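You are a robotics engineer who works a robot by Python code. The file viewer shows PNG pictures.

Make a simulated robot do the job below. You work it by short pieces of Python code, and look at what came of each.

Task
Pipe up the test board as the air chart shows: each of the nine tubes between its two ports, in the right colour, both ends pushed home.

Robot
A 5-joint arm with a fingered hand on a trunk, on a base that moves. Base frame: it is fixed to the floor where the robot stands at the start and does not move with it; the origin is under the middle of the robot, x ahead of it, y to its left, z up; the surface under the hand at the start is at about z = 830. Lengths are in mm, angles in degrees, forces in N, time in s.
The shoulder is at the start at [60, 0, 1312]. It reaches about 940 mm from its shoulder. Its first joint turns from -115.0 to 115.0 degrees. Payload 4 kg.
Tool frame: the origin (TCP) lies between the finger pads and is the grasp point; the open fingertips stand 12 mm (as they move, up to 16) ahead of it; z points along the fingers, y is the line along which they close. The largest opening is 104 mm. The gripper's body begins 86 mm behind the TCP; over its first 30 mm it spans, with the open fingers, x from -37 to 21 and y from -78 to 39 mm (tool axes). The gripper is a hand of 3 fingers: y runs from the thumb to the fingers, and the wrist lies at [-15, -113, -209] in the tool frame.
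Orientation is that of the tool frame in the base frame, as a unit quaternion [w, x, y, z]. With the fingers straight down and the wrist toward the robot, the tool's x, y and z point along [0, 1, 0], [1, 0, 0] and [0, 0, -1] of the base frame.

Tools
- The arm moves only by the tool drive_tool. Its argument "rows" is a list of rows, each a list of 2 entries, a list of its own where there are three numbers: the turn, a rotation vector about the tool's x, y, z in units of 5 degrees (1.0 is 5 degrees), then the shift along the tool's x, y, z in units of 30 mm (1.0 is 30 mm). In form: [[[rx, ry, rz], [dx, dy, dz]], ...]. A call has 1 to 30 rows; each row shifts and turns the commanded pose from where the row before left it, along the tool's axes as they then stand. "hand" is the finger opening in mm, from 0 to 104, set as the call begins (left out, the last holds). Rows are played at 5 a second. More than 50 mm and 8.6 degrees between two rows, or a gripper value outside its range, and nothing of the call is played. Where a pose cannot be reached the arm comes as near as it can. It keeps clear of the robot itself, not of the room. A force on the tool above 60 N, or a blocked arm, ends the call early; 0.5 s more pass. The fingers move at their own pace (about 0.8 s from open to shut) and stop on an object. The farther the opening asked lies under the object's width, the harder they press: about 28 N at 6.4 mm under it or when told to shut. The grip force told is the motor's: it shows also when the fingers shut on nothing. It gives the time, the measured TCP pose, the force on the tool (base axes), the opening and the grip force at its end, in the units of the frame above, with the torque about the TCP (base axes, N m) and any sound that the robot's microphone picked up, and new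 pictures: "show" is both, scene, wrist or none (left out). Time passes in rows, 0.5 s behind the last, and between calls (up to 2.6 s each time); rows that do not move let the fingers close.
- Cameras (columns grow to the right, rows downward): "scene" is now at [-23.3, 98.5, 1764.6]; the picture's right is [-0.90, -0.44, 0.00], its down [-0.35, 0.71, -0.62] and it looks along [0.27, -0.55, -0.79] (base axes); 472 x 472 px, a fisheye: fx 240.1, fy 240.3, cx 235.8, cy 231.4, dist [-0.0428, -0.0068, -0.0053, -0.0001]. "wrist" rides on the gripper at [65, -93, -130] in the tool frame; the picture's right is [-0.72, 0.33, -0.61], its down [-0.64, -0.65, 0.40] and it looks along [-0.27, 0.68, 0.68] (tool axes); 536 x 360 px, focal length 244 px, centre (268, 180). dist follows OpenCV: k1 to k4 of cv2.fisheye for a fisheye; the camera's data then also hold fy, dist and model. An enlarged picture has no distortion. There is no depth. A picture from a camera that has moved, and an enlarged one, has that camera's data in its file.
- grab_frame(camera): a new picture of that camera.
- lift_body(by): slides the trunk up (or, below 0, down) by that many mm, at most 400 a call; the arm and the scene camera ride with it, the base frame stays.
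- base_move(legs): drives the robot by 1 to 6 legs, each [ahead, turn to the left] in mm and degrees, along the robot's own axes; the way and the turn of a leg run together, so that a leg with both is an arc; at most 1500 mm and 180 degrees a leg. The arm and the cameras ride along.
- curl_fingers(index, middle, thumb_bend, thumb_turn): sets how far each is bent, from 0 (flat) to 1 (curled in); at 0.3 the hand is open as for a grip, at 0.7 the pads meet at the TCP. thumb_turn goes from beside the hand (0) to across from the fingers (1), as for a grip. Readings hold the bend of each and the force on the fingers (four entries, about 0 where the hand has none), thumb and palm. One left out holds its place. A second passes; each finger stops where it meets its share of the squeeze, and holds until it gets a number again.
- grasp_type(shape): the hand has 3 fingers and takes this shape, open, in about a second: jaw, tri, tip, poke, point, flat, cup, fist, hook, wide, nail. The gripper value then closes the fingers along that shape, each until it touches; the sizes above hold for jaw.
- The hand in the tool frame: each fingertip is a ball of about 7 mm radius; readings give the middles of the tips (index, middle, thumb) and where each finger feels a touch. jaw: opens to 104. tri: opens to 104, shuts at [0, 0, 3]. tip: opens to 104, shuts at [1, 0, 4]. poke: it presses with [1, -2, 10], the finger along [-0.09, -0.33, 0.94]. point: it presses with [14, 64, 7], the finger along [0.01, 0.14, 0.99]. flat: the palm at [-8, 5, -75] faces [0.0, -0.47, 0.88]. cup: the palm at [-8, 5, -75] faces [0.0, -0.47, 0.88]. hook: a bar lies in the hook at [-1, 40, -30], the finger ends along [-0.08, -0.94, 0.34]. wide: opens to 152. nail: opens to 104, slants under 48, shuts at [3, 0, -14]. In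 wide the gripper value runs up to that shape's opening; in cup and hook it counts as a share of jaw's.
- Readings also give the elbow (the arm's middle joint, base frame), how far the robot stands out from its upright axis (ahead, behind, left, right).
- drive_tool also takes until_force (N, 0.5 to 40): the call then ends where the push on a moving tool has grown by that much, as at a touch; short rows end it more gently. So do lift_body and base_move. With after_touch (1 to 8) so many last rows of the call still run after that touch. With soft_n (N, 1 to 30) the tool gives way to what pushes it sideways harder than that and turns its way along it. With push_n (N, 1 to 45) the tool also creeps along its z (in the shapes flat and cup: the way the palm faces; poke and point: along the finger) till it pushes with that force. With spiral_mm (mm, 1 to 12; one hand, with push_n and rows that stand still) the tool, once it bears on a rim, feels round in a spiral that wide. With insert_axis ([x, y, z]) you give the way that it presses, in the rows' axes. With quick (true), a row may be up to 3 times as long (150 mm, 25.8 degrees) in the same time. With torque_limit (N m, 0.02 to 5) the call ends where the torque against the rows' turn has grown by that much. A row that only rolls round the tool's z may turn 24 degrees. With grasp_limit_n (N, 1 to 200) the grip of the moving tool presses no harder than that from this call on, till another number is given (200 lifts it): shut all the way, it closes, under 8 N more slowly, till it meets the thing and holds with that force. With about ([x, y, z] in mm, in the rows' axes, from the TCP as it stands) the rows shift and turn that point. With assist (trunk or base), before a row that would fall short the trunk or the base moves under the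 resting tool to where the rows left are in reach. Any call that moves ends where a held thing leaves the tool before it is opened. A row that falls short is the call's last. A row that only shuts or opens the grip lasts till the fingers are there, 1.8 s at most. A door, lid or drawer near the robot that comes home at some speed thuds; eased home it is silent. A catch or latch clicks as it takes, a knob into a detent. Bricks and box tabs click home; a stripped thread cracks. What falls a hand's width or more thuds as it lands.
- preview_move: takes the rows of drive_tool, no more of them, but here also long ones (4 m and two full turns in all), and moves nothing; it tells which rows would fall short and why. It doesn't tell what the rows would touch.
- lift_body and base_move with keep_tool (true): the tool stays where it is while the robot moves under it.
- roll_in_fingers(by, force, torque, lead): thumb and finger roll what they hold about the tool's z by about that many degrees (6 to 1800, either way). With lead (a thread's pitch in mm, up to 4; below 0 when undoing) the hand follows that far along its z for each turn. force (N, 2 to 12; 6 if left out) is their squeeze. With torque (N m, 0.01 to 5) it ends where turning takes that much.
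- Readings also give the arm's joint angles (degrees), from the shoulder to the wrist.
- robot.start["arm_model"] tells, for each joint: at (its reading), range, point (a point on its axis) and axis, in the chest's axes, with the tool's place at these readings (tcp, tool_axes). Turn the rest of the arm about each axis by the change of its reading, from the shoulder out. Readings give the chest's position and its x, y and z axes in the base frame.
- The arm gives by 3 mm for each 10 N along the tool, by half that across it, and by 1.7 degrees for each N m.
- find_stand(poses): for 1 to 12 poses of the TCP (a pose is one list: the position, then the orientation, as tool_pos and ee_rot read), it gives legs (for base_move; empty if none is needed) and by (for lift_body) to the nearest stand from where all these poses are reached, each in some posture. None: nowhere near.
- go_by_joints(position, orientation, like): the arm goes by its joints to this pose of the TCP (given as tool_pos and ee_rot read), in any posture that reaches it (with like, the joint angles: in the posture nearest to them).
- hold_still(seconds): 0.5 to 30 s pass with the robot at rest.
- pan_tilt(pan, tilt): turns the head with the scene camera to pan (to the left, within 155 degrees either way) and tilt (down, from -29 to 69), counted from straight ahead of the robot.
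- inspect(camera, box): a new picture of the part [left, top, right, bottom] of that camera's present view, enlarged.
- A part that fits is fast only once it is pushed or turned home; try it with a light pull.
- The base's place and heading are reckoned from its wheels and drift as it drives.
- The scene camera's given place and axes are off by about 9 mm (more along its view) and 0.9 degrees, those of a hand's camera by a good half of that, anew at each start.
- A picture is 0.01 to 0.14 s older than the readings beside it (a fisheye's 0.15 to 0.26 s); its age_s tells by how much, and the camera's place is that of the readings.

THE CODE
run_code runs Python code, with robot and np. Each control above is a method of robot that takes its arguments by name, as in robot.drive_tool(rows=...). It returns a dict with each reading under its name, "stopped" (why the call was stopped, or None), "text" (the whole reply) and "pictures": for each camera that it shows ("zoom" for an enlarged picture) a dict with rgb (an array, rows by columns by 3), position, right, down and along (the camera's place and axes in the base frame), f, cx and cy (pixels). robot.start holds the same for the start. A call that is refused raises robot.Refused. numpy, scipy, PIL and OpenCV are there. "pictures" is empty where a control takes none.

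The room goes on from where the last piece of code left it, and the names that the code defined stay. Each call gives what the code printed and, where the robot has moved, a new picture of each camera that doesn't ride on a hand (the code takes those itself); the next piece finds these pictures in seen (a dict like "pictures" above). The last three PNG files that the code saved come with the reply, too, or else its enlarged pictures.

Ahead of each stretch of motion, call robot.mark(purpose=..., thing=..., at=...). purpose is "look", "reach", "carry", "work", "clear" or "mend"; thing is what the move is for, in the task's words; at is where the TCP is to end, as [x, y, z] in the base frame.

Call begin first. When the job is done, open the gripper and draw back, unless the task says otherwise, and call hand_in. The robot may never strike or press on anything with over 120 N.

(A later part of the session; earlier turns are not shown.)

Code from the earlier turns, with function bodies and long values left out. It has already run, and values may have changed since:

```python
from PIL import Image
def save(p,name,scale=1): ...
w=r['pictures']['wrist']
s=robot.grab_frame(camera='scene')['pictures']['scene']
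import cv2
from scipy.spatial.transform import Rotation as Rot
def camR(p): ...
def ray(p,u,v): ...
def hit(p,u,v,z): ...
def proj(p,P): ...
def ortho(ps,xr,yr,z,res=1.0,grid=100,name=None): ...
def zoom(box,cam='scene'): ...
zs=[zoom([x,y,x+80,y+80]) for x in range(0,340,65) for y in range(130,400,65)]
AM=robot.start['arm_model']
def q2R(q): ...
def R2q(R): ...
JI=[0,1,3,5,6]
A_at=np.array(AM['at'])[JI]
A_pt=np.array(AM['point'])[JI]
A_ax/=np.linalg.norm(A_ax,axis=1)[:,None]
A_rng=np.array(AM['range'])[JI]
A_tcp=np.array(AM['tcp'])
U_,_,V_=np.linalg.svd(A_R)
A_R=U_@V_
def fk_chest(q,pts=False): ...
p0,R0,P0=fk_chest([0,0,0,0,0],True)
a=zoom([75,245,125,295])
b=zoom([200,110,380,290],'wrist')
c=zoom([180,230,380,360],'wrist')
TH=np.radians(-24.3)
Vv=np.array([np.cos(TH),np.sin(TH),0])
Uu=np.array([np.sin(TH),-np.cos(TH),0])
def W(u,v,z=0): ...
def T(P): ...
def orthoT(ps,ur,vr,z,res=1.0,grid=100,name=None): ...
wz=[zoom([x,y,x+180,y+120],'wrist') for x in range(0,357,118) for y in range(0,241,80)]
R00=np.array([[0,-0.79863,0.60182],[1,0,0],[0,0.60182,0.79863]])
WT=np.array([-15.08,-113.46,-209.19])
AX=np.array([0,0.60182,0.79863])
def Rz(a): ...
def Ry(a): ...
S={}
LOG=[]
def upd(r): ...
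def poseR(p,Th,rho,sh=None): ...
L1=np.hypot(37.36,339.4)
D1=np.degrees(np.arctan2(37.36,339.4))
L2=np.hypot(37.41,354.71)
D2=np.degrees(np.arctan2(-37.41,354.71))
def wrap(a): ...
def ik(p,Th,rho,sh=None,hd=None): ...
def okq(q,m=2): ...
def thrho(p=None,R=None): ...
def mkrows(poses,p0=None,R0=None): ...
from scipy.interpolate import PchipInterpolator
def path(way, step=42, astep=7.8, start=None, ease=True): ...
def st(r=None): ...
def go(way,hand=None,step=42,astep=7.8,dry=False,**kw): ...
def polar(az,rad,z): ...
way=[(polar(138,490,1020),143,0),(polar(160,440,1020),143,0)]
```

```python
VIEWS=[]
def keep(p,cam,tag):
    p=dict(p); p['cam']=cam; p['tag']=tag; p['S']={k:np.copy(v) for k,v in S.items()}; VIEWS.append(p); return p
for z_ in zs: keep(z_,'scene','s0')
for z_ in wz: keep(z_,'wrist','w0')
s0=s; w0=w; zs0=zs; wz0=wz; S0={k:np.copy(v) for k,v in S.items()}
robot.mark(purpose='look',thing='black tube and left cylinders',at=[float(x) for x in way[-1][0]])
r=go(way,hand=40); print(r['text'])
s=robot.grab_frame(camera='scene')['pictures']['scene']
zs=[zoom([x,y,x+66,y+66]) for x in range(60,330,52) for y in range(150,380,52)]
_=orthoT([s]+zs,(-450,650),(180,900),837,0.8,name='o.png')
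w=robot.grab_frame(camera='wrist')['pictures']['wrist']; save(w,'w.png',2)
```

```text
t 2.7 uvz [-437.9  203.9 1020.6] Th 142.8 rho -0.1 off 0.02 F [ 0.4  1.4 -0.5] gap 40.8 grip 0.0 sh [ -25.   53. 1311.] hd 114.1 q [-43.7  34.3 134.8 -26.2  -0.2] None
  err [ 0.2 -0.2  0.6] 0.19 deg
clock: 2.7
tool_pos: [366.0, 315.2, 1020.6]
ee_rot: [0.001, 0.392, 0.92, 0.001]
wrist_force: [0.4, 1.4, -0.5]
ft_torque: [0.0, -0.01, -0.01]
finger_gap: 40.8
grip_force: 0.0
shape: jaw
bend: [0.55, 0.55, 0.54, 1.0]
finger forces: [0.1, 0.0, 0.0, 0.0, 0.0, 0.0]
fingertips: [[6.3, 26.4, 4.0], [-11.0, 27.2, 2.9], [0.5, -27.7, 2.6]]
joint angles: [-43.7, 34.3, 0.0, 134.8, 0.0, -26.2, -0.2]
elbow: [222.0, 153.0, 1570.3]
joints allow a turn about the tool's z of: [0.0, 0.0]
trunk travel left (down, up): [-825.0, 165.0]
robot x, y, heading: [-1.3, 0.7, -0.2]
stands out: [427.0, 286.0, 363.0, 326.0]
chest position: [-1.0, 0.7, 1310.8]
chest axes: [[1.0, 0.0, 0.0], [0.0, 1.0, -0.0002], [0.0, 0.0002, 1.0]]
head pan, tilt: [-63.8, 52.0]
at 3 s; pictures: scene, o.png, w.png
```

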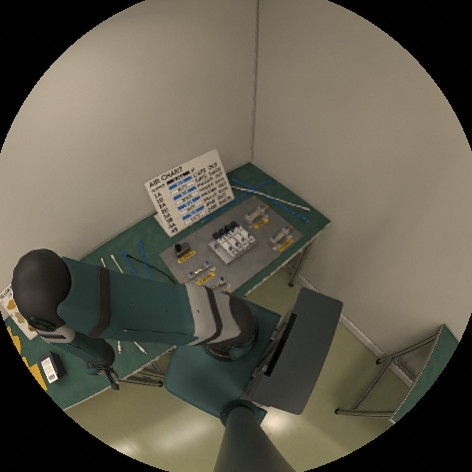

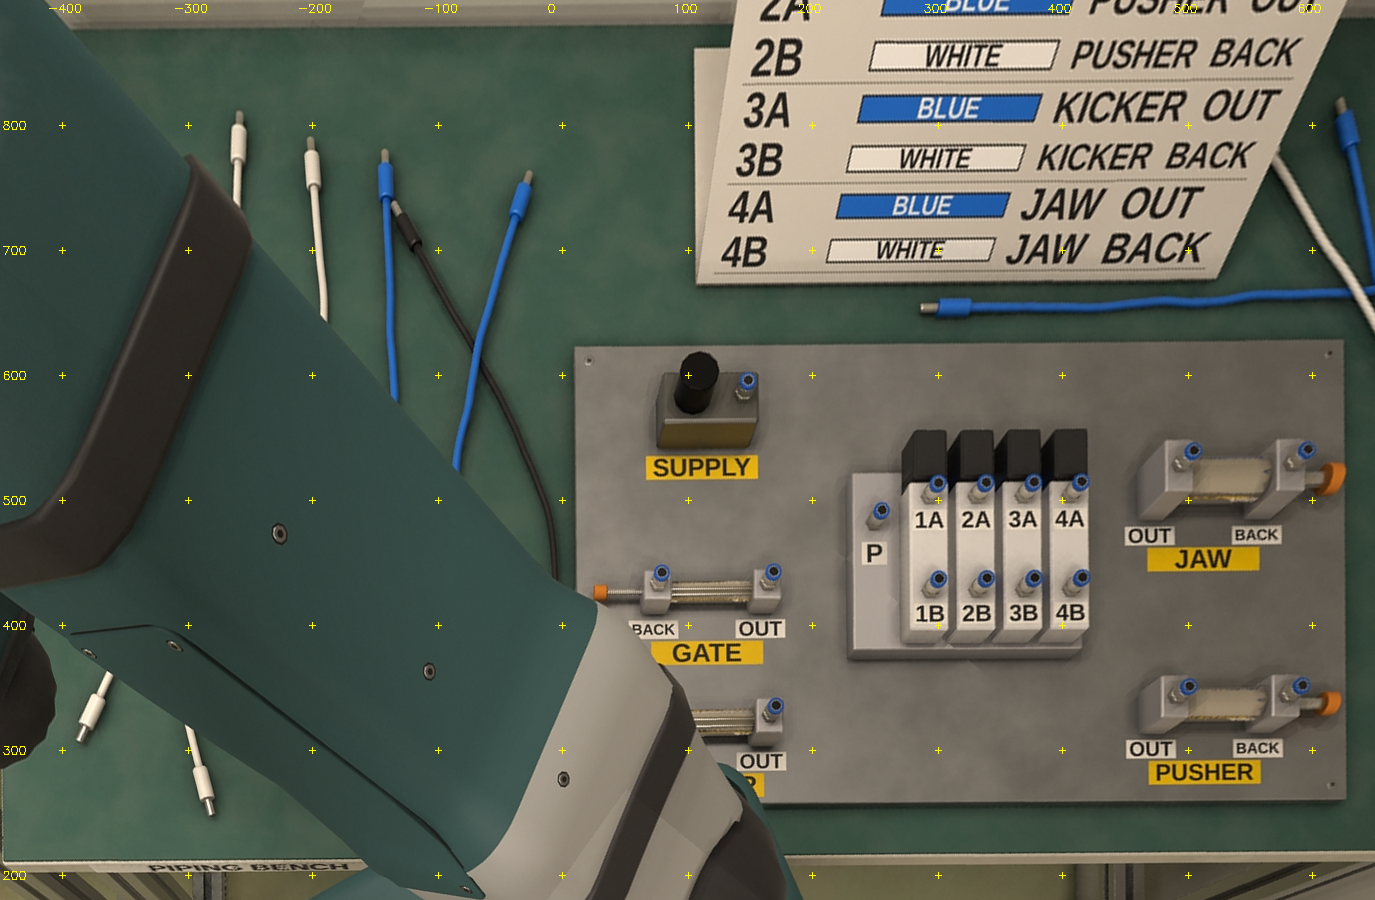

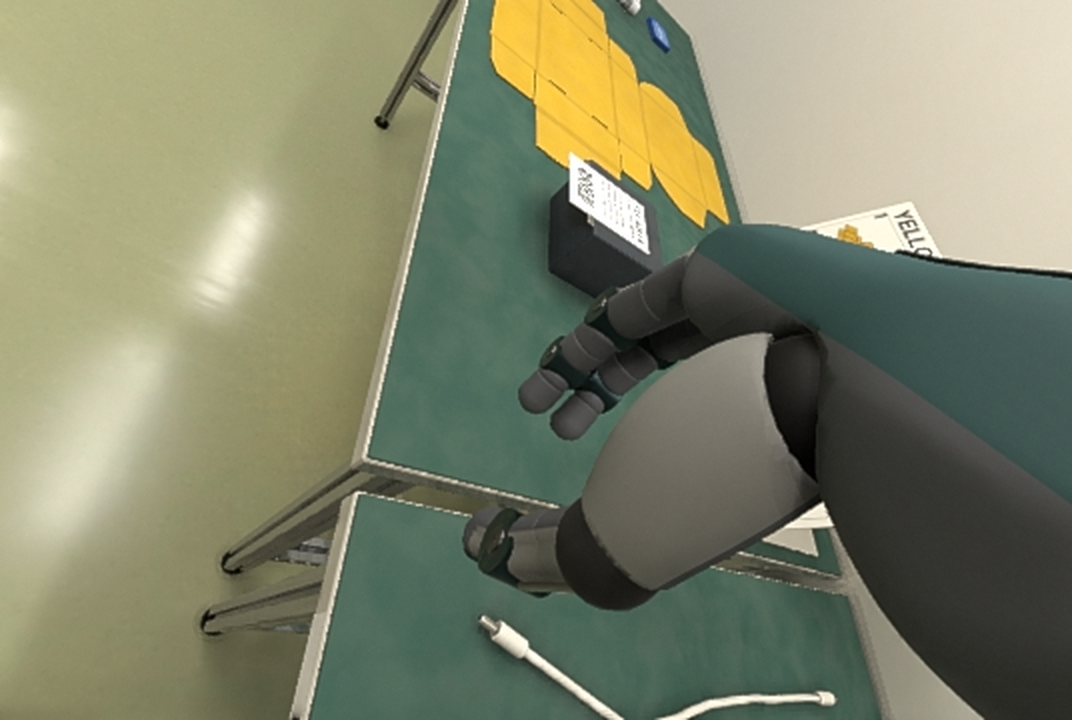

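```python
for z_ in zs: keep(z_,'scene','s1')
zs1=zs; s1=s
def toolcam(p,Sx=None):
    Sx=S if Sx is None else Sx
    q=dict(p); R=Sx['R']; q['position']=R.T@(p['position']-Sx['p'])
    for k in ['right','down','along']: q[k]=R.T@p[k]
    return q
wt=toolcam(w); print({k:v for k,v in wt.items() if k!='rgb'})
b=zoom([215,110,395,320],'wrist'); bt=toolcam(b); keep(b,'wrist','w1')
im=np.asarray(b['rgb']).copy(); im=cv2.resize(im,None,fx=2,fy=2,interpolation=cv2.INTER_CUBIC)
for t in S['fingertips']:
    uv=proj(bt,t)*2; rr=7*bt['f']/np.linalg.norm(t-bt['position'])*2
    cv2.circle(im,(int(uv[0]),int(uv[1])),int(rr),(255,0,0),1)
Image.fromarray(im).save('b.png')
def hitx(p,u,v,x):
    d=ray(p,u,v); o=p['position']; return o+d*(x-o[0])/d[0]
for n,(u,v,x) in dict(tip=(538,392,6),dip=(553,352,15),pip=(599,308,16),mcp=(700,285,10),ttip=(487,530,0),tip2=(492,540,9),tmcp=(600,560,0)).items(): print(n,hitx(wt,u/2,v/2,x).round(0))
a=zoom([165,235,205,275]); save(a,'a.png',2)
a=zoom([85,350,130,395]); save(a,'c.png',2)
```

```text
{'position': array([  63.55403143,  -92.24638114, -131.80967436]), 'right': array([-0.71773493,  0.32728074, -0.61468585]), 'down': array([-0.64197602, -0.65297475,  0.4019662 ]), 'along': array([-0.2698467 ,  0.68299785,  0.67877972]), 'f': 243.6, 'cx': 268.0, 'cy': 180.0, 'age_s': 0.038}
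tip [ 6. 25. -3.]
dip [ 15.  28. -21.]
pip [ 16.  36. -42.]
mcp [ 10.  24. -79.]
ttip [  0. -29.   1.]
tip2 [  9. -41. -23.]
tmcp [ -0. -46. -55.]
at 3 s; pictures: b.png, a.png, c.png
```

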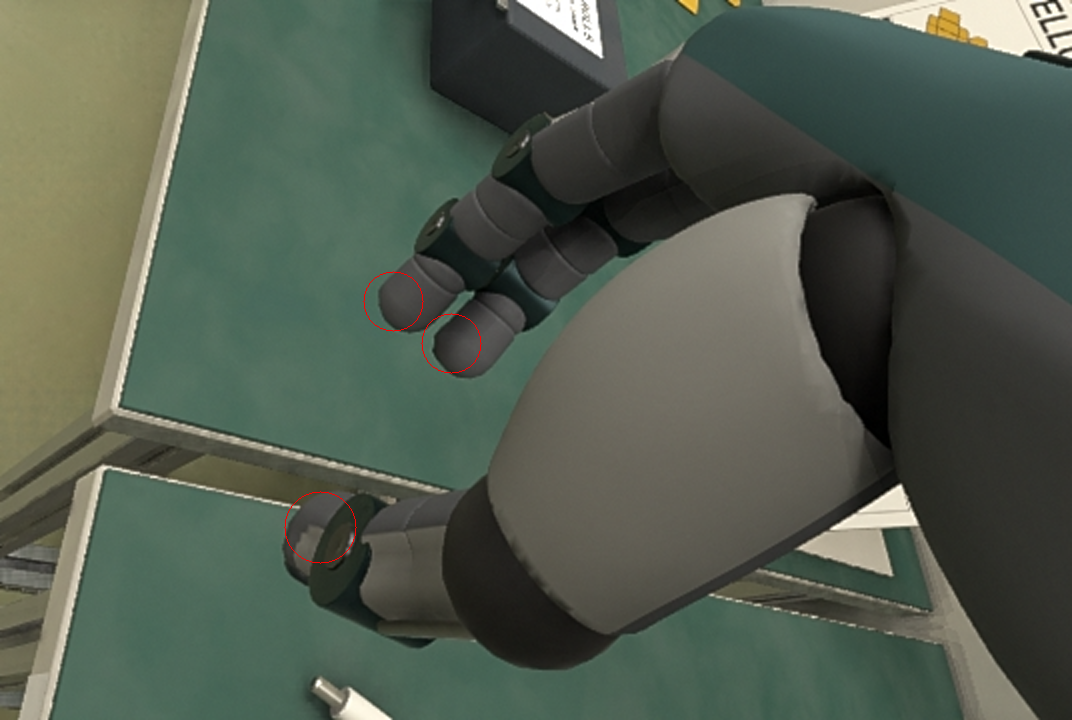

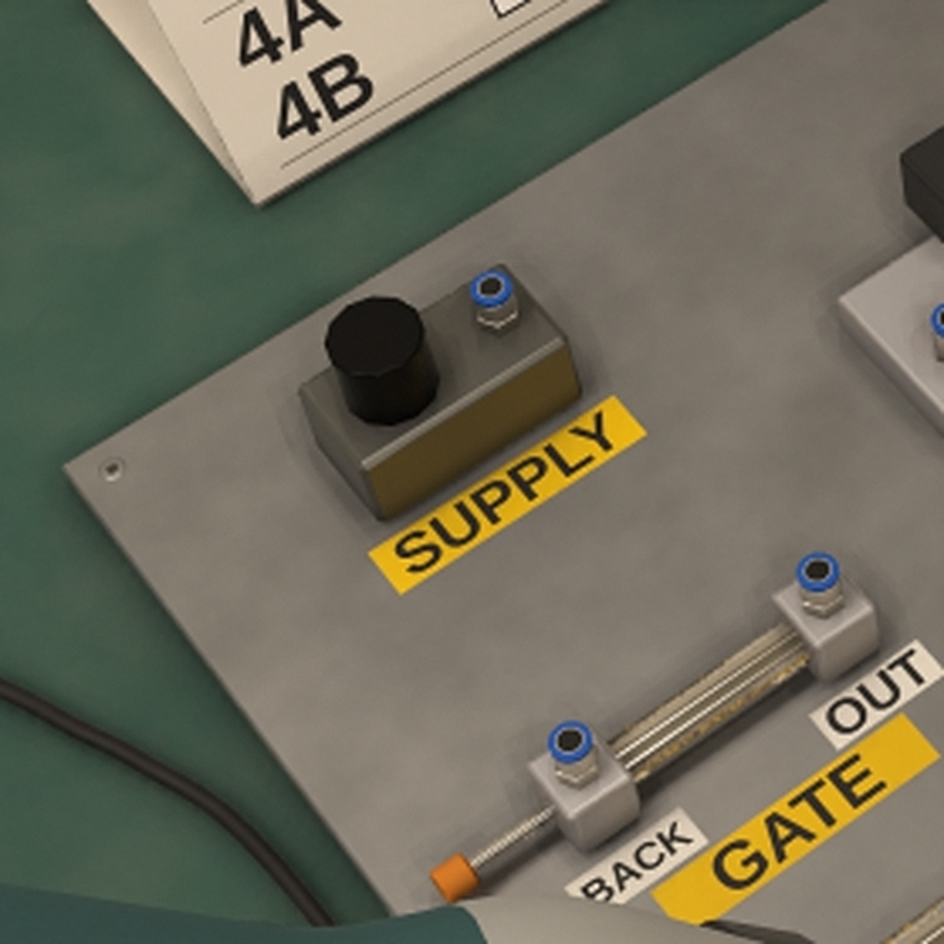

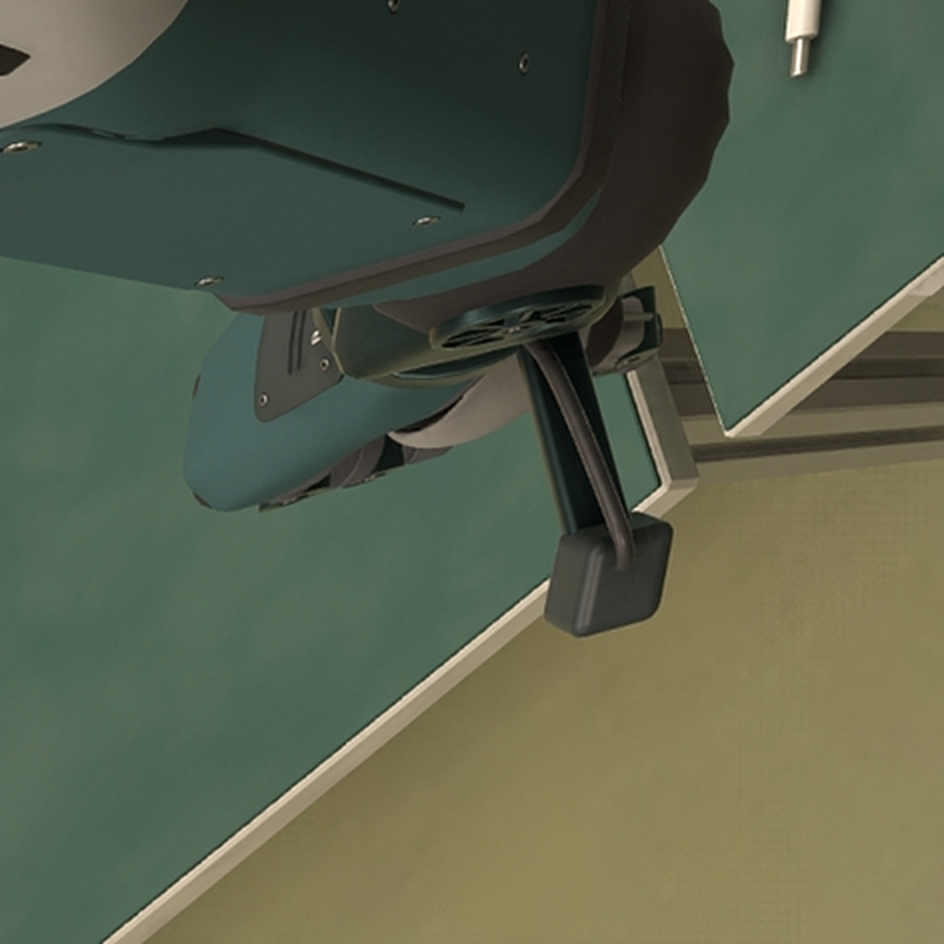

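```python
def basepose():
    x,y,h=S['robot x, y, heading']; t=T([x,y,0]); return np.array([t[0],t[1],h+114.3])
def simlegs(b,legs):
    u,v,h=b
    for d,a in legs:
        if abs(a)<1e-6: u+=d*np.cos(np.radians(h)); v+=d*np.sin(np.radians(h))
        else:
            r_=d/np.radians(a); u+=r_*(np.sin(np.radians(h+a))-np.sin(np.radians(h))); v-=r_*(np.cos(np.radians(h+a))-np.cos(np.radians(h))); h+=a
    return np.array([u,v,h])
from scipy.optimize import least_squares
b0=basepose(); hd=65; tgt=np.array([425-60*np.cos(np.radians(hd)),105-60*np.sin(np.radians(hd)),hd])
f=lambda x:(simlegs(b0,[[0,x[0]],[x[1],0],[200,x[2]]])-tgt)
x=least_squares(f,[-118,230,69]).x; legs=[[0,float(x[0])],[float(x[1]),0],[200,float(x[2])]]; print(b0,tgt,legs)
robot.mark(purpose='reach',thing='black tube',at=[float(a) for a in W(-15,280,840)])
r=upd(robot.base_move(legs=legs)); st(r); print(basepose()); print(r['text'])
```

```text
[-1.03013627e-01 -1.47288431e+00  1.14100000e+02] [399.6429043   50.62153278  65.        ] [[0, -122.77950772935802], [238.046514447645, 0], [200, 73.67950772935802]]
t 13.0 uvz [ 303.7  491.3 1021.5] Th 142.9 rho 0.1 off 0.05 F [-1.2 -0.6  0.4] gap 40.8 grip 0.1 sh [ 425.   69. 1312.] hd 60.0 q [-43.8  34.3 134.7 -25.9   0. ] None
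[394.43960873  17.02601142  60.        ]
clock: 13.0
tool_pos: [322.8, -479.0, 1021.5]
ee_rot: [0.0, 0.768, 0.64, 0.001]
wrist_force: [-1.2, -0.6, 0.4]
ft_torque: [0.04, -0.01, -0.01]
finger_gap: 40.8
grip_force: 0.1
shape: jaw
bend: [0.55, 0.55, 0.54, 1.0]
finger forces: [0.1, 0.0, 0.0, 0.0, 0.0, 0.0]
fingertips: [[6.1, 26.9, 4.5], [-11.0, 27.2, 2.9], [0.5, -27.7, 2.6]]
joint angles: [-43.8, 34.3, 0.0, 134.7, 0.0, -25.9, 0.0]
elbow: [105.7, -456.3, 1572.4]
trunk travel left (down, up): [-825.0, 165.0]
robot x, y, heading: [-146.8, -366.5, -54.3]
stands out: [427.0, 286.0, 363.0, 326.0]
chest position: [-147.1, -366.6, 1311.5]
chest axes: [[0.5865, -0.81, 0.0002], [0.81, 0.5865, -0.0003], [0.0001, 0.0003, 1.0]]
head pan, tilt: [-63.8, 52.0]
at 13 s; pictures: scene
```

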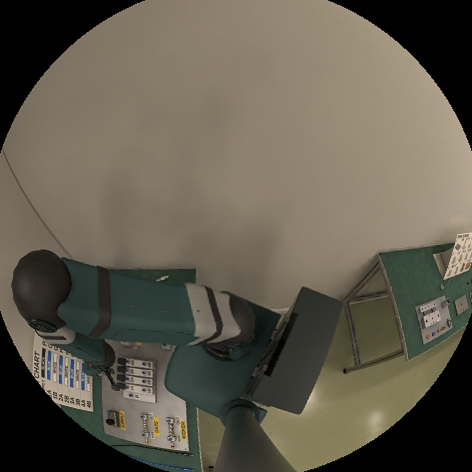

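```python
robot.mark(purpose='look',thing='test board',at=[float(a) for a in S['p']])
r=upd(robot.pan_tilt(pan=55,tilt=58)); s=r['pictures']['scene']; print({k:v for k,v in s.items() if k!='rgb'})
def tiles(s,ur,vr,z=850,size=62,stepf=0.8,cam='scene'):
    g=np.array([W(u,v,z) for u in np.linspace(*ur,25) for v in np.linspace(*vr,25)]); uv=proj(s,g)
    H,Wd=s['rgb'].shape[:2]; k=size*stepf; out=[]
    cells=sorted(set((int(a//k),int(b//k)) for a,b in uv if 0<=a<Wd and 0<=b<H))
    for i,j in cells:
        cx,cy=(i+.5)*k,(j+.5)*k; x0=np.clip(cx-size/2,0,Wd-size); y0=np.clip(cy-size/2,0,H-size)
        try: out.append(zoom([x0,y0,x0+size,y0+size],cam))
        except Exception as e: print(e)
    return out
zs=tiles(s,(-450,830),(200,880)); print(len(zs))
_=orthoT([s]+zs,(-450,850),(180,900),837,0.9,name='o.png')
w=robot.grab_frame(camera='wrist')['pictures']['wrist']; save(w,'w.png',2)
```

```text
{'position': array([  33.4, -215.4, 1756.1]), 'right': array([ 1.530e-02, -9.999e-01,  1.000e-04]), 'down': array([-0.8488, -0.013 , -0.5286]), 'along': array([ 0.5286,  0.008 , -0.8489]), 'f': 240.1, 'cx': 235.8, 'cy': 231.4, 'fy': 240.3, 'dist': array([-0.0428, -0.0068, -0.0053, -0.0001]), 'model': 'fisheye', 'age_s': 0.231}
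25
at 15 s; pictures: scene, o.png, w.png
```

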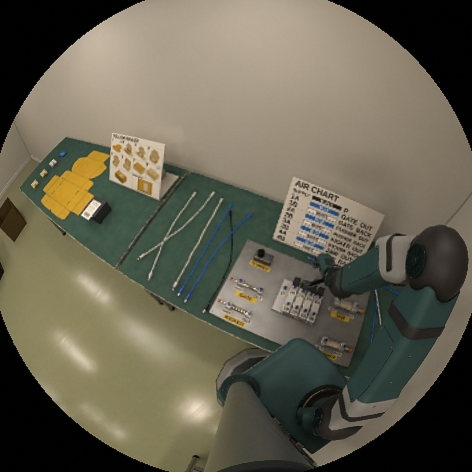

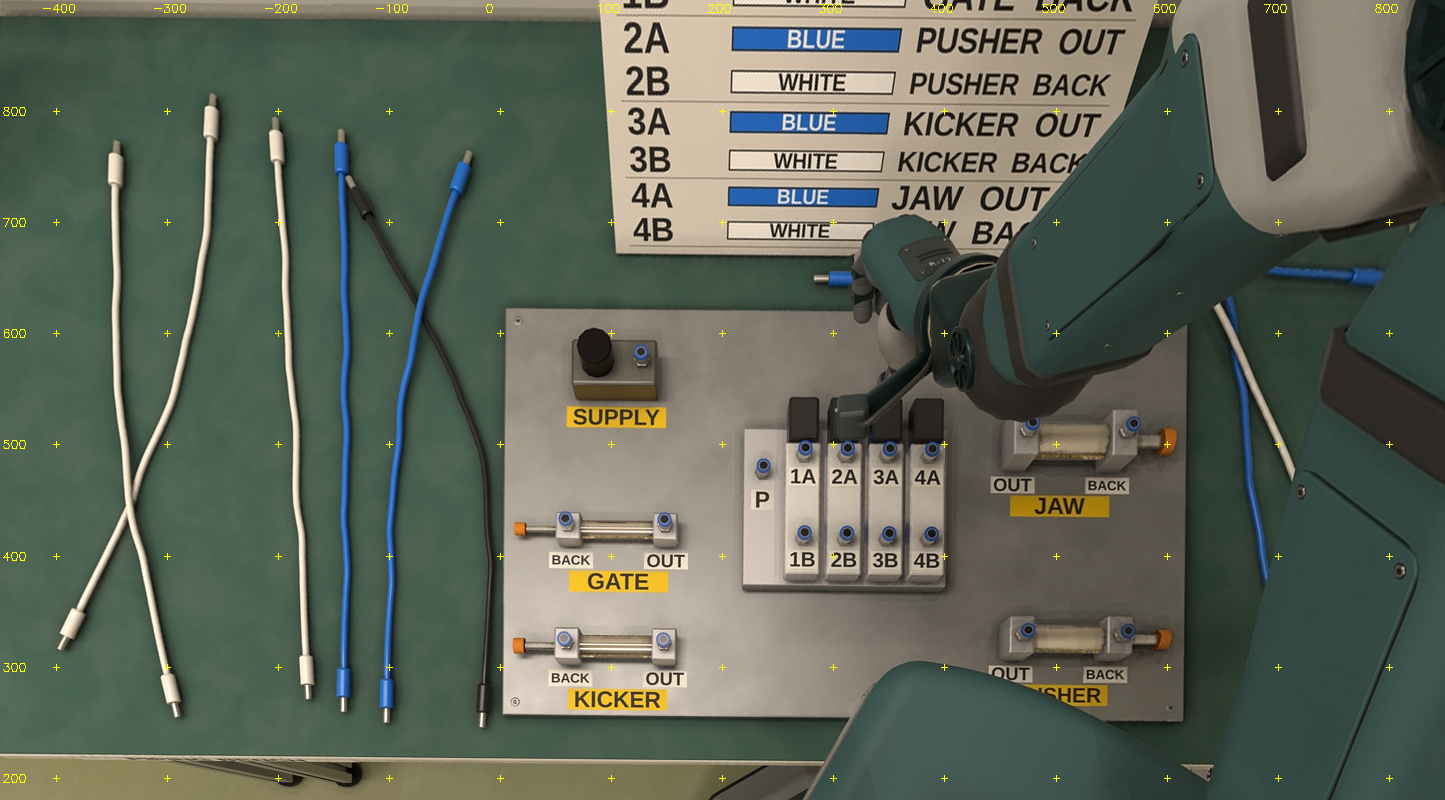

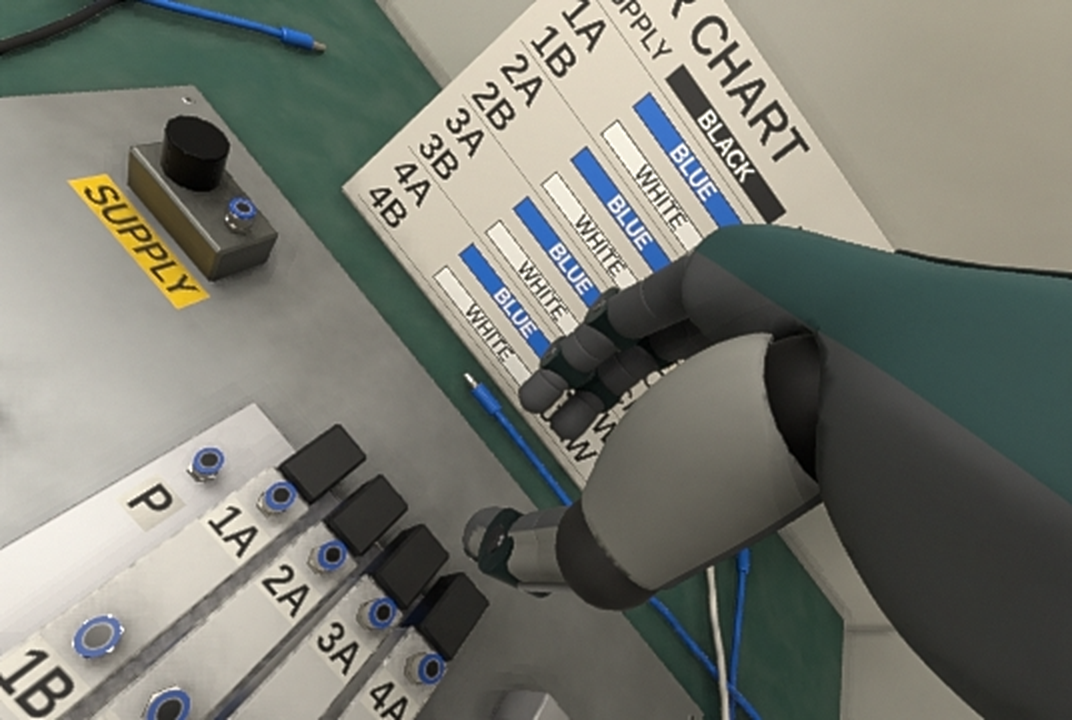

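```python
from scipy import ndimage as ndi
SH={}  # shots: name -> dict(cam, tiles, stand, S)
def shot(name,cam,base,tl,stand,Sx=None):
    Sx=S if Sx is None else Sx
    SH[name]=dict(cam=cam,base=base,tiles=tl,stand=stand,S={k:np.copy(v) for k,v in Sx.items()}); return SH[name]
def wtiles():
    return [zoom([x,y,x+134,y+90],'wrist') for x in range(0,403,100) for y in range(0,271,67)]
shot('s0','scene',s0,zs0,0,S0); shot('w0','wrist',w0,wz0,0,S0); shot('s1','scene',s1,zs1,0,LOG[1])
shot('s2','scene',s,zs,1); shot('w2','wrist',w,wtiles(),1)
def besttile(sh,P):
    best=None;bm=-1e9
    for t in sh['tiles']:
        if (P-t['position'])@t['along']<=0: continue
        u,v=proj(t,P); H,Wd=t['rgb'].shape[:2]; m=min(u,Wd-u,v,H-v)
        if m>bm: bm=m;best=t
    return best,bm
def patch(t,P,half=20,res=0.2):
    n=int(2*half/res); g=(np.arange(n)-(n-1)/2)*res
    Vg,Ug=np.meshgrid(-g,g,indexing='ij'); X=P+Ug[...,None]*Uu+Vg[...,None]*Vv
    uv=(proj(t,X)-0.5).astype('float32')
    return cv2.remap(np.asarray(t['rgb']).astype('uint8'),uv[...,0],uv[...,1],cv2.INTER_CUBIC),X
def bluem(im):
    f=im.astype(float); return (f[...,2]-f[...,0])/(f.sum(-1)/3+15)
def findport(sh,P,half=18):
    t,m=besttile(sh,P)
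    if t is None or m<8: return None
    res=0.2; im,X=patch(t,P,half,res); b=np.clip(bluem(im),0,0.9)
    k=int(7/res); g=np.arange(-k,k+1)*res; rr=np.hypot(*np.meshgrid(g,g))
    ring=((rr>3.9)&(rr<5.9))*1.0; hole=(rr<3.3)*1.0
    sc=cv2.filter2D(b,-1,ring/ring.sum()-hole/hole.sum(),borderType=cv2.BORDER_CONSTANT)
    i,j=np.unravel_index(sc.argmax(),sc.shape)
    if sc[i,j]<0.25: return None
    # refine on the inner edge of the ring
    c=np.array([j,i],float)
    for it in range(2):
        pts=[]
        for a in np.linspace(0,2*np.pi,36,endpoint=False):
            r_=np.arange(1.0,6.0,0.1)/res; pr=ndi.map_coordinates(b,[c[1]+r_*np.sin(a),c[0]+r_*np.cos(a)],order=1)
            if pr.max()-pr[:8].mean()<0.2: continue
            th=(pr.max()+pr[:8].mean())/2; k_=np.argmax(pr>th); pts.append(c+r_[k_]*np.array([np.cos(a),np.sin(a)]))
        if len(pts)<28: return None
        pts=np.array(pts); A=np.c_[2*pts,np.ones(len(pts))]; x=np.linalg.lstsq(A,(pts**2).sum(1),rcond=None)[0]; c=x[:2]; rad=np.sqrt(x[2]+c@c)*res
    Q=np.array([ndi.map_coordinates(X[...,d],[[c[1]],[c[0]]],order=1)[0] for d in range(3)])
    im=im.copy(); cv2.circle(im,(int(round(c[0])),int(round(c[1]))),int(rad/res),(255,0,0),1)
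    return Q,rad,im
# rough port places: from the s2 map, brought up to their heights
raw={'SUPPLY':(126,583,893),'P':(236,480,870),'1A':(274,497,892),'2A':(312,497,892),'3A':(350,497,892),'4A':(388,497,892),'1B':(273,421,892),'2B':(311,421,892),'3B':(349,421,892),'4B':(387,421,892),
'GB':(58,434,875),'GO':(148,433,875),'KB':(57,325,875),'KO':(147,324,875),'JO':(478,519,886),'JB':(569,519,886),'PO':(474,334,886),'PB':(564,333,886)}
P0={}
for k,(u,v,z) in raw.items():
    o=s['position']; q=W(u,v,837); P0[k]=o+(q-o)*(z-o[2])/(837-o[2])
OBS=[]
def detect_ports(name,pred,half=18,show=True):
    sh=SH[name]; ims=[]; out={}
    for k,P in pred.items():
        r=findport(sh,P,half)
        if r is None: continue
        out[k]=r[0]; im=cv2.resize(r[2],(120,120)); cv2.putText(im,k+' %.1f'%r[1],(2,12),0,0.4,(255,255,0),1); ims.append(im)
    return out,ims
def sheet(ims,name,n=10):
    if not ims: return
    ims=ims+[np.zeros_like(ims[0])]*((-len(ims))%n)
    Image.fromarray(np.vstack([np.hstack(ims[i:i+n]) for i in range(0,len(ims),n)])).save(name)
allim=[]; DET={}
for name,off in [('s2',(0,0)),('s1',(10,8)),('w2',(0,0))]:
    d,ims=detect_ports(name,{k:v+W(*off) for k,v in P0.items()}); DET[name]=d; allim+=ims
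    print(name,{k:(T(v)-T(P0[k]))[:2].round(1).tolist() for k,v in d.items()})
sheet(allim,'d.png')
```

```text
s2 {'SUPPLY': [0.8, 0.7], 'P': [1.1, 1.6], '1A': [0.7, 0.6], '2A': [1.0, 0.2], '3A': [1.2, -0.1], '4A': [1.2, -0.5], '1B': [1.1, 0.3], '2B': [1.2, -0.1], '3B': [1.4, -0.5], '4B': [1.5, -0.8], 'GB': [0.6, -0.1], 'GO': [-0.0, -0.0], 'KB': [0.6, 0.7], 'KO': [-0.1, 0.9], 'JB': [1.5, 0.1], 'PO': [1.7, -0.6], 'PB': [1.7, -0.4]}
s1 {'SUPPLY': [5.0, 1.2], 'P': [9.3, 5.1], '1A': [9.4, 5.3], '2A': [9.6, 5.4], '3A': [9.8, 5.7], '4A': [9.9, 6.0], '1B': [10.8, 4.6], '2B': [11.0, 4.9], '3B': [11.2, 5.2], '4B': [11.3, 5.4], 'GB': [9.6, 0.3], 'GO': [8.9, 2.2], 'KO': [11.9, 3.5], 'JO': [11.6, 10.0], 'JB': [11.7, 11.2], 'PO': [12.2, 6.3], 'PB': [12.3, 8.1]}
w2 {'SUPPLY': [-14.0, -3.3], 'P': [-10.4, -7.7], '1A': [-9.0, -8.1], '2A': [-6.4, -8.5], '3A': [-3.8, -8.9], '4A': [-1.2, -9.3], '1B': [-8.8, -13.3]}
at 15 s; pictures: d.png
```

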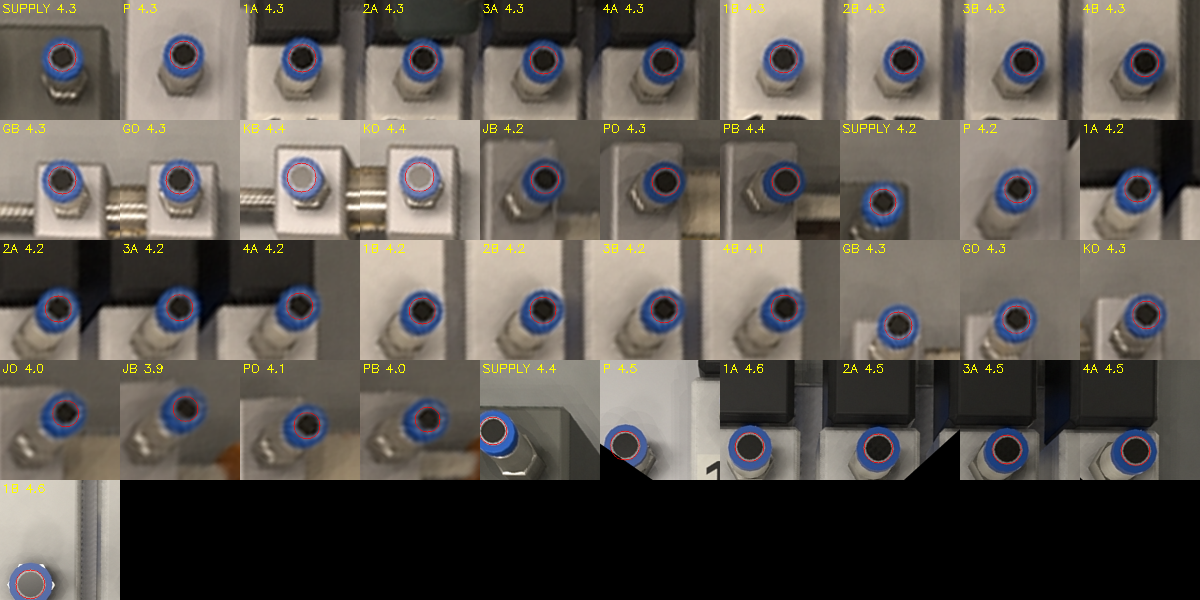

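```python
def orthopatch(sh,P,hu,hv,res=0.25):
    us=np.arange(-hu,hu,res); vs=np.arange(hv,-hv,-res); Vg,Ug=np.meshgrid(vs,us,indexing='ij'); X=P+Ug[...,None]*Uu+Vg[...,None]*Vv
    out=np.zeros(X.shape,'uint8'); best=np.zeros(X.shape[:2])
    for t in sh['tiles']:
        if (P-t['position'])@t['along']<=0: continue
        H,Wd=t['rgb'].shape[:2]; c=proj(t,P)
        if c[0]<-1.5*Wd or c[0]>2.5*Wd or c[1]<-1.5*H or c[1]>2.5*H: continue
        uv=(proj(t,X)-0.5).astype('float32'); m=np.minimum(np.minimum(uv[...,0],Wd-1-uv[...,0]),np.minimum(uv[...,1],H-1-uv[...,1]))
        k=m>best
        if k.any():
            im=cv2.remap(np.asarray(t['rgb']).astype('uint8'),uv[...,0],uv[...,1],cv2.INTER_CUBIC); out[k]=im[k]; best[k]=m[k]
    return out,X
def findlabel(sh,P,res=0.25,hu=70,hv=32):
    im,X=orthopatch(sh,P,hu,hv,res); f=im.astype(float); y=np.clip((f[...,0]+f[...,1])/2-f[...,2],0,None)
    top=np.percentile(y,97)
    if top<70: return None
    m=y>top*0.55; lab,n=ndi.label(m); k=np.argmax(ndi.sum(m,lab,range(1,n+1)))+1; m=ndi.binary_fill_holes(lab==k)
    pts=np.argwhere(m)[:,::-1].astype('float32'); (cx,cy),(a,b),ang=cv2.minAreaRect(pts); box=cv2.boxPoints(((cx,cy),(a,b),ang))
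    fill=m.sum()/(a*b); box=box[np.argsort(box[:,0])]; l=box[:2].mean(0); r_=box[2:].mean(0)
    # ends of the middle line, from the mask itself
    d=(r_-l)/np.linalg.norm(r_-l); n_=np.array([-d[1],d[0]]); out=[]
    sd=(pts-l)@d; L=np.linalg.norm(r_-l)
    for e,sel in ((0,sd<0.3*L),(1,sd>0.7*L)):
        q=pts[sel]; t=(q-l)@n_; s_=(q-l)@d; tm=(np.percentile(t,1)+np.percentile(t,99))/2; mid=np.abs(t-tm)<8
        se=s_[mid].min()-0.5 if e==0 else s_[mid].max()+0.5
        c=l+d*se+n_*tm; out.append(np.array([ndi.map_coordinates(X[...,j],[[c[1]],[c[0]]],order=1)[0] for j in range(3)])); cv2.circle(im,(int(c[0]),int(c[1])),5,(255,0,0),2)
    return out,(max(a,b)*res,min(a,b)*res,fill),im
LB={'lS':(104,524),'lG':(106,377),'lK':(105,271),'lJ':(503,445),'lP':(500,275)}
ims=[]
DET['w2'],_=detect_ports('w2',{k:v+W(-8,-8) for k,v in P0.items()})
for name,off,keys in [('s2',(0,0),['lS','lG','lK','lJ']),('s1',(10,4),['lS','lJ','lP']),('w2',(-5,0),['lS'])]:
    for k in keys:
        r=findlabel(SH[name],W(LB[k][0]+off[0],LB[k][1]+off[1],837))
        print(name,k,np.round(r[1],2),[T(q)[:2].round(1) for q in r[0]]); ims.append(cv2.resize(r[2],(280,128)))
        DET[name][k+'0'],DET[name][k+'1']=r[0]
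sheet(ims,'d.png',4)
ims=[]
ENDS={'W1f':(-346,752,90),'W2f':(-260,790,90),'W3f':(-201,770,93),'B1f':(-143,759,90),'B2f':(-36,741,70),'Kf':(-126,718,118),'W2n':(-386,341,-120),'W1n':(-297,281,-75),'W3n':(-174,297,-87),'B1n':(-141,286,-90),'B2n':(-102,276,-90),'Kn':(-16,273,-91)}
for name,keys in [('s2',list(ENDS)),('w0',['W1f','W3f','B2f']),('w2',['B2f'])]:
    for k in keys:
        im,X=orthopatch(SH[name],W(*ENDS[k][:2],837),40,40,0.4); cv2.putText(im,name+k,(2,12),0,0.4,(255,255,0),1); ims.append(im)
sheet(ims,'e.png',6)
```

```text
s2 lS [89.29 18.85  0.98] [array([ 60.1, 525.1]), array([149.4, 524.2])]
s2 lG [89.42 18.96  0.99] [array([ 61.6, 377.4]), array([151.1, 376.5])]
s2 lK [89.26 18.92  0.99] [array([ 61.1, 271.1]), array([150.6, 270.3])]
s2 lJ [89.02 18.79  0.99] [array([459.1, 444.8]), array([548.4, 444. ])]
s1 lS [89.5  19.    0.97] [array([ 66.4, 525.3]), array([155.9, 526.1])]
s1 lJ [89.33 18.77  0.99] [array([467.6, 452.1]), array([557.1, 452.8])]
s1 lP [89.35 18.93  0.99] [array([468.6, 281.6]), array([558.1, 282.4])]
w2 lS [93.65 19.63  0.99] [array([ 40.4, 518.7]), array([134.1, 517.7])]
at 15 s; pictures: d.png, e.png
```

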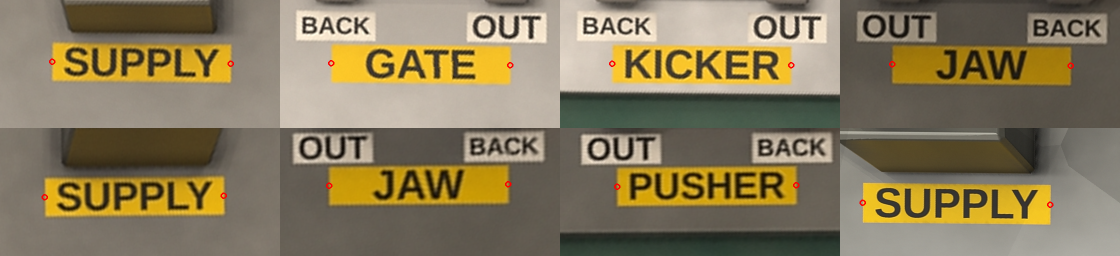

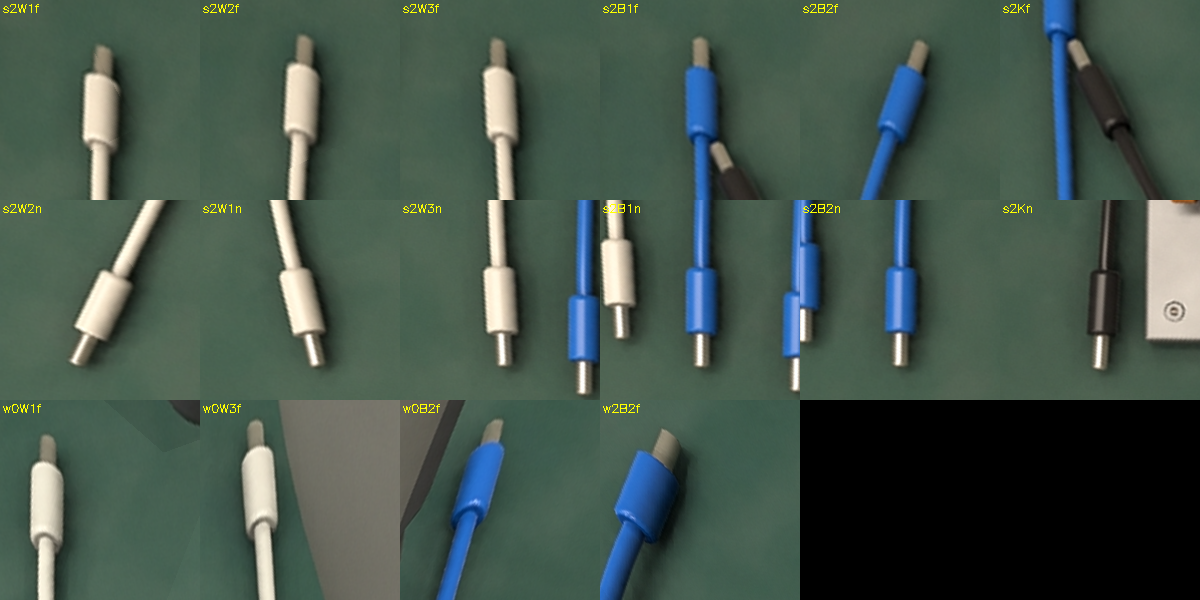

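```python
from scipy.optimize import minimize
DIM=dict(R=6.0,L=26.0,r=3.0,l=13.5)
def contour(c,d,o,DIM=DIM):
    # outline samples (point, outward 3D offset) of sleeve and stem as seen from o; d points to the stem
    v=c-o; v/=np.linalg.norm(v); n=np.cross(d,v); n/=np.linalg.norm(n); m=np.cross(n,d)  # m: away from the camera
    R,L,r,l=DIM['R'],DIM['L'],DIM['r'],DIM['l']; P=[];N=[]
    for sg in (1,-1):
        for t in np.linspace(-L/2+1.5,L/2-1.5,12): P.append(c+d*t+sg*R*n); N.append(sg*n)
        for t in np.linspace(L/2+4,L/2+l-1.5,4): P.append(c+d*t+sg*r*n); N.append(sg*n)
    dv=d@v
    for e in (1,-1):
        sm=-1 if e*dv>0 else 1
        for a in np.radians([-60,-50,-40,40,50,60]):
            q=n*np.sin(a)+sm*m*np.cos(a); P.append(c+e*d*L/2+(R-0.3)*q); N.append(e*d+0.0*q)
    sm=-1 if dv>0 else 1
    for a in np.radians([-40,-15,15,40]):
        q=n*np.sin(a)+sm*m*np.cos(a); P.append(c+d*(L/2+l)+(r-0.3)*q); N.append(d)
    return np.array(P),np.array(N)
def prep(t,sig=1.0):
    if 'gx' not in t or t.get('sig')!=sig:
        f=np.sqrt(np.asarray(t['rgb']).astype('float32')+4); t['gx']=ndi.gaussian_filter(f,(sig,sig,0),order=(0,1,0)); t['gy']=ndi.gaussian_filter(f,(sig,sig,0),order=(1,0,0)); t['sig']=sig
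def escore(t,c,d,DIM=DIM):
    P,N=contour(c,d,t['position'],DIM); uv=proj(t,P)-0.5; n2=proj(t,P+N*0.3)-0.5-uv; n2/=np.linalg.norm(n2,axis=1)[:,None]+1e-9
    mx=uv[:,0].astype('float32')[None]; my=uv[:,1].astype('float32')[None]
    g=cv2.remap(t['gx'],mx,my,cv2.INTER_LINEAR)[0]*n2[:,:1]+cv2.remap(t['gy'],mx,my,cv2.INTER_LINEAR)[0]*n2[:,1:]
    return np.sqrt(np.linalg.norm(g,axis=1)*t['sig']+0.02).mean()
def dvec(az,el=0): return W(np.cos(np.radians(az))*np.cos(np.radians(el)),np.sin(np.radians(az))*np.cos(np.radians(el)),np.sin(np.radians(el)))
def overlay(t,c,d,size=240,span=34,extra=None,DIM=DIM):
    uv=proj(t,c); k=t['f']/np.linalg.norm(c-t['position']); sc=size/(2*span*k)
    M=np.array([[sc,0,size/2-sc*(uv[0]-0.5)],[0,sc,size/2-sc*(uv[1]-0.5)]]); im=cv2.warpAffine(np.asarray(t['rgb']).astype('uint8'),M,(size,size),flags=cv2.INTER_CUBIC)
    if d is not None:
        for q in proj(t,contour(c,d,t['position'],DIM)[0]): cv2.circle(im,tuple(np.round((q-uv)*sc+size/2).astype(int).tolist()),1,(255,0,0),-1)
    if extra is not None:
        for e,rad in extra:
            q=proj(t,e); cv2.circle(im,tuple(np.round((q-uv)*sc+size/2).astype(int).tolist()),max(1,int(rad*k*sc)),(255,255,0),1)
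    return im
def fitflat(t,c0,az0,rng=6,arng=8,DIM=DIM):
    k=t['f']/np.linalg.norm(c0-t['position']); prep(t,round(max(1.0,0.9*k),1))
    f=lambda x:-escore(t,c0+W(x[0],x[1]),dvec(az0+x[2]),DIM)
    G=[(a,b,c) for a in np.arange(-rng,rng+.1,1.5) for b in np.arange(-rng,rng+.1,1.5) for c in np.arange(-arng,arng+.1,4)]
    x=min(G,key=f); prep(t,round(max(0.8,0.4*k),1))
    r=minimize(f,x,method='Nelder-Mead',options=dict(initial_simplex=np.array(x)+np.r_[np.zeros((1,3)),np.diag([.7,.7,2])],xatol=.02,fatol=1e-4))
    return c0+W(r.x[0],r.x[1]),az0+r.x[2],-r.fun
ims=[]
todo=[('s2',k,(0,0)) for k in ENDS]+[('w0','W1f',(-21,-2)),('w0','W3f',(-17,3)),('w0','B2f',(-9,8)),('w2','B2f',(-20,2))]+[('s1',k,(0,0)) for k in ['W2f','W3f','B1f','B2f','Kf']]+[('s1','W2n',(10,-15)),('s1','W1n',(10,-13))]
DET['w0']={}
for name,k,off in todo:
    c0=W(ENDS[k][0]+off[0],ENDS[k][1]+off[1],837); t,m=besttile(SH[name],c0); c,az,sc=fitflat(t,c0,ENDS[k][2]); DET[name][k]=c
    im=overlay(t,c,dvec(az),160,28); cv2.putText(im,name+k+' %.0f'%az,(2,12),0,0.4,(255,255,0),1); ims.append(im)
sheet(ims,'e.png',8)
```

```text
at 15 s; pictures: e.png
```

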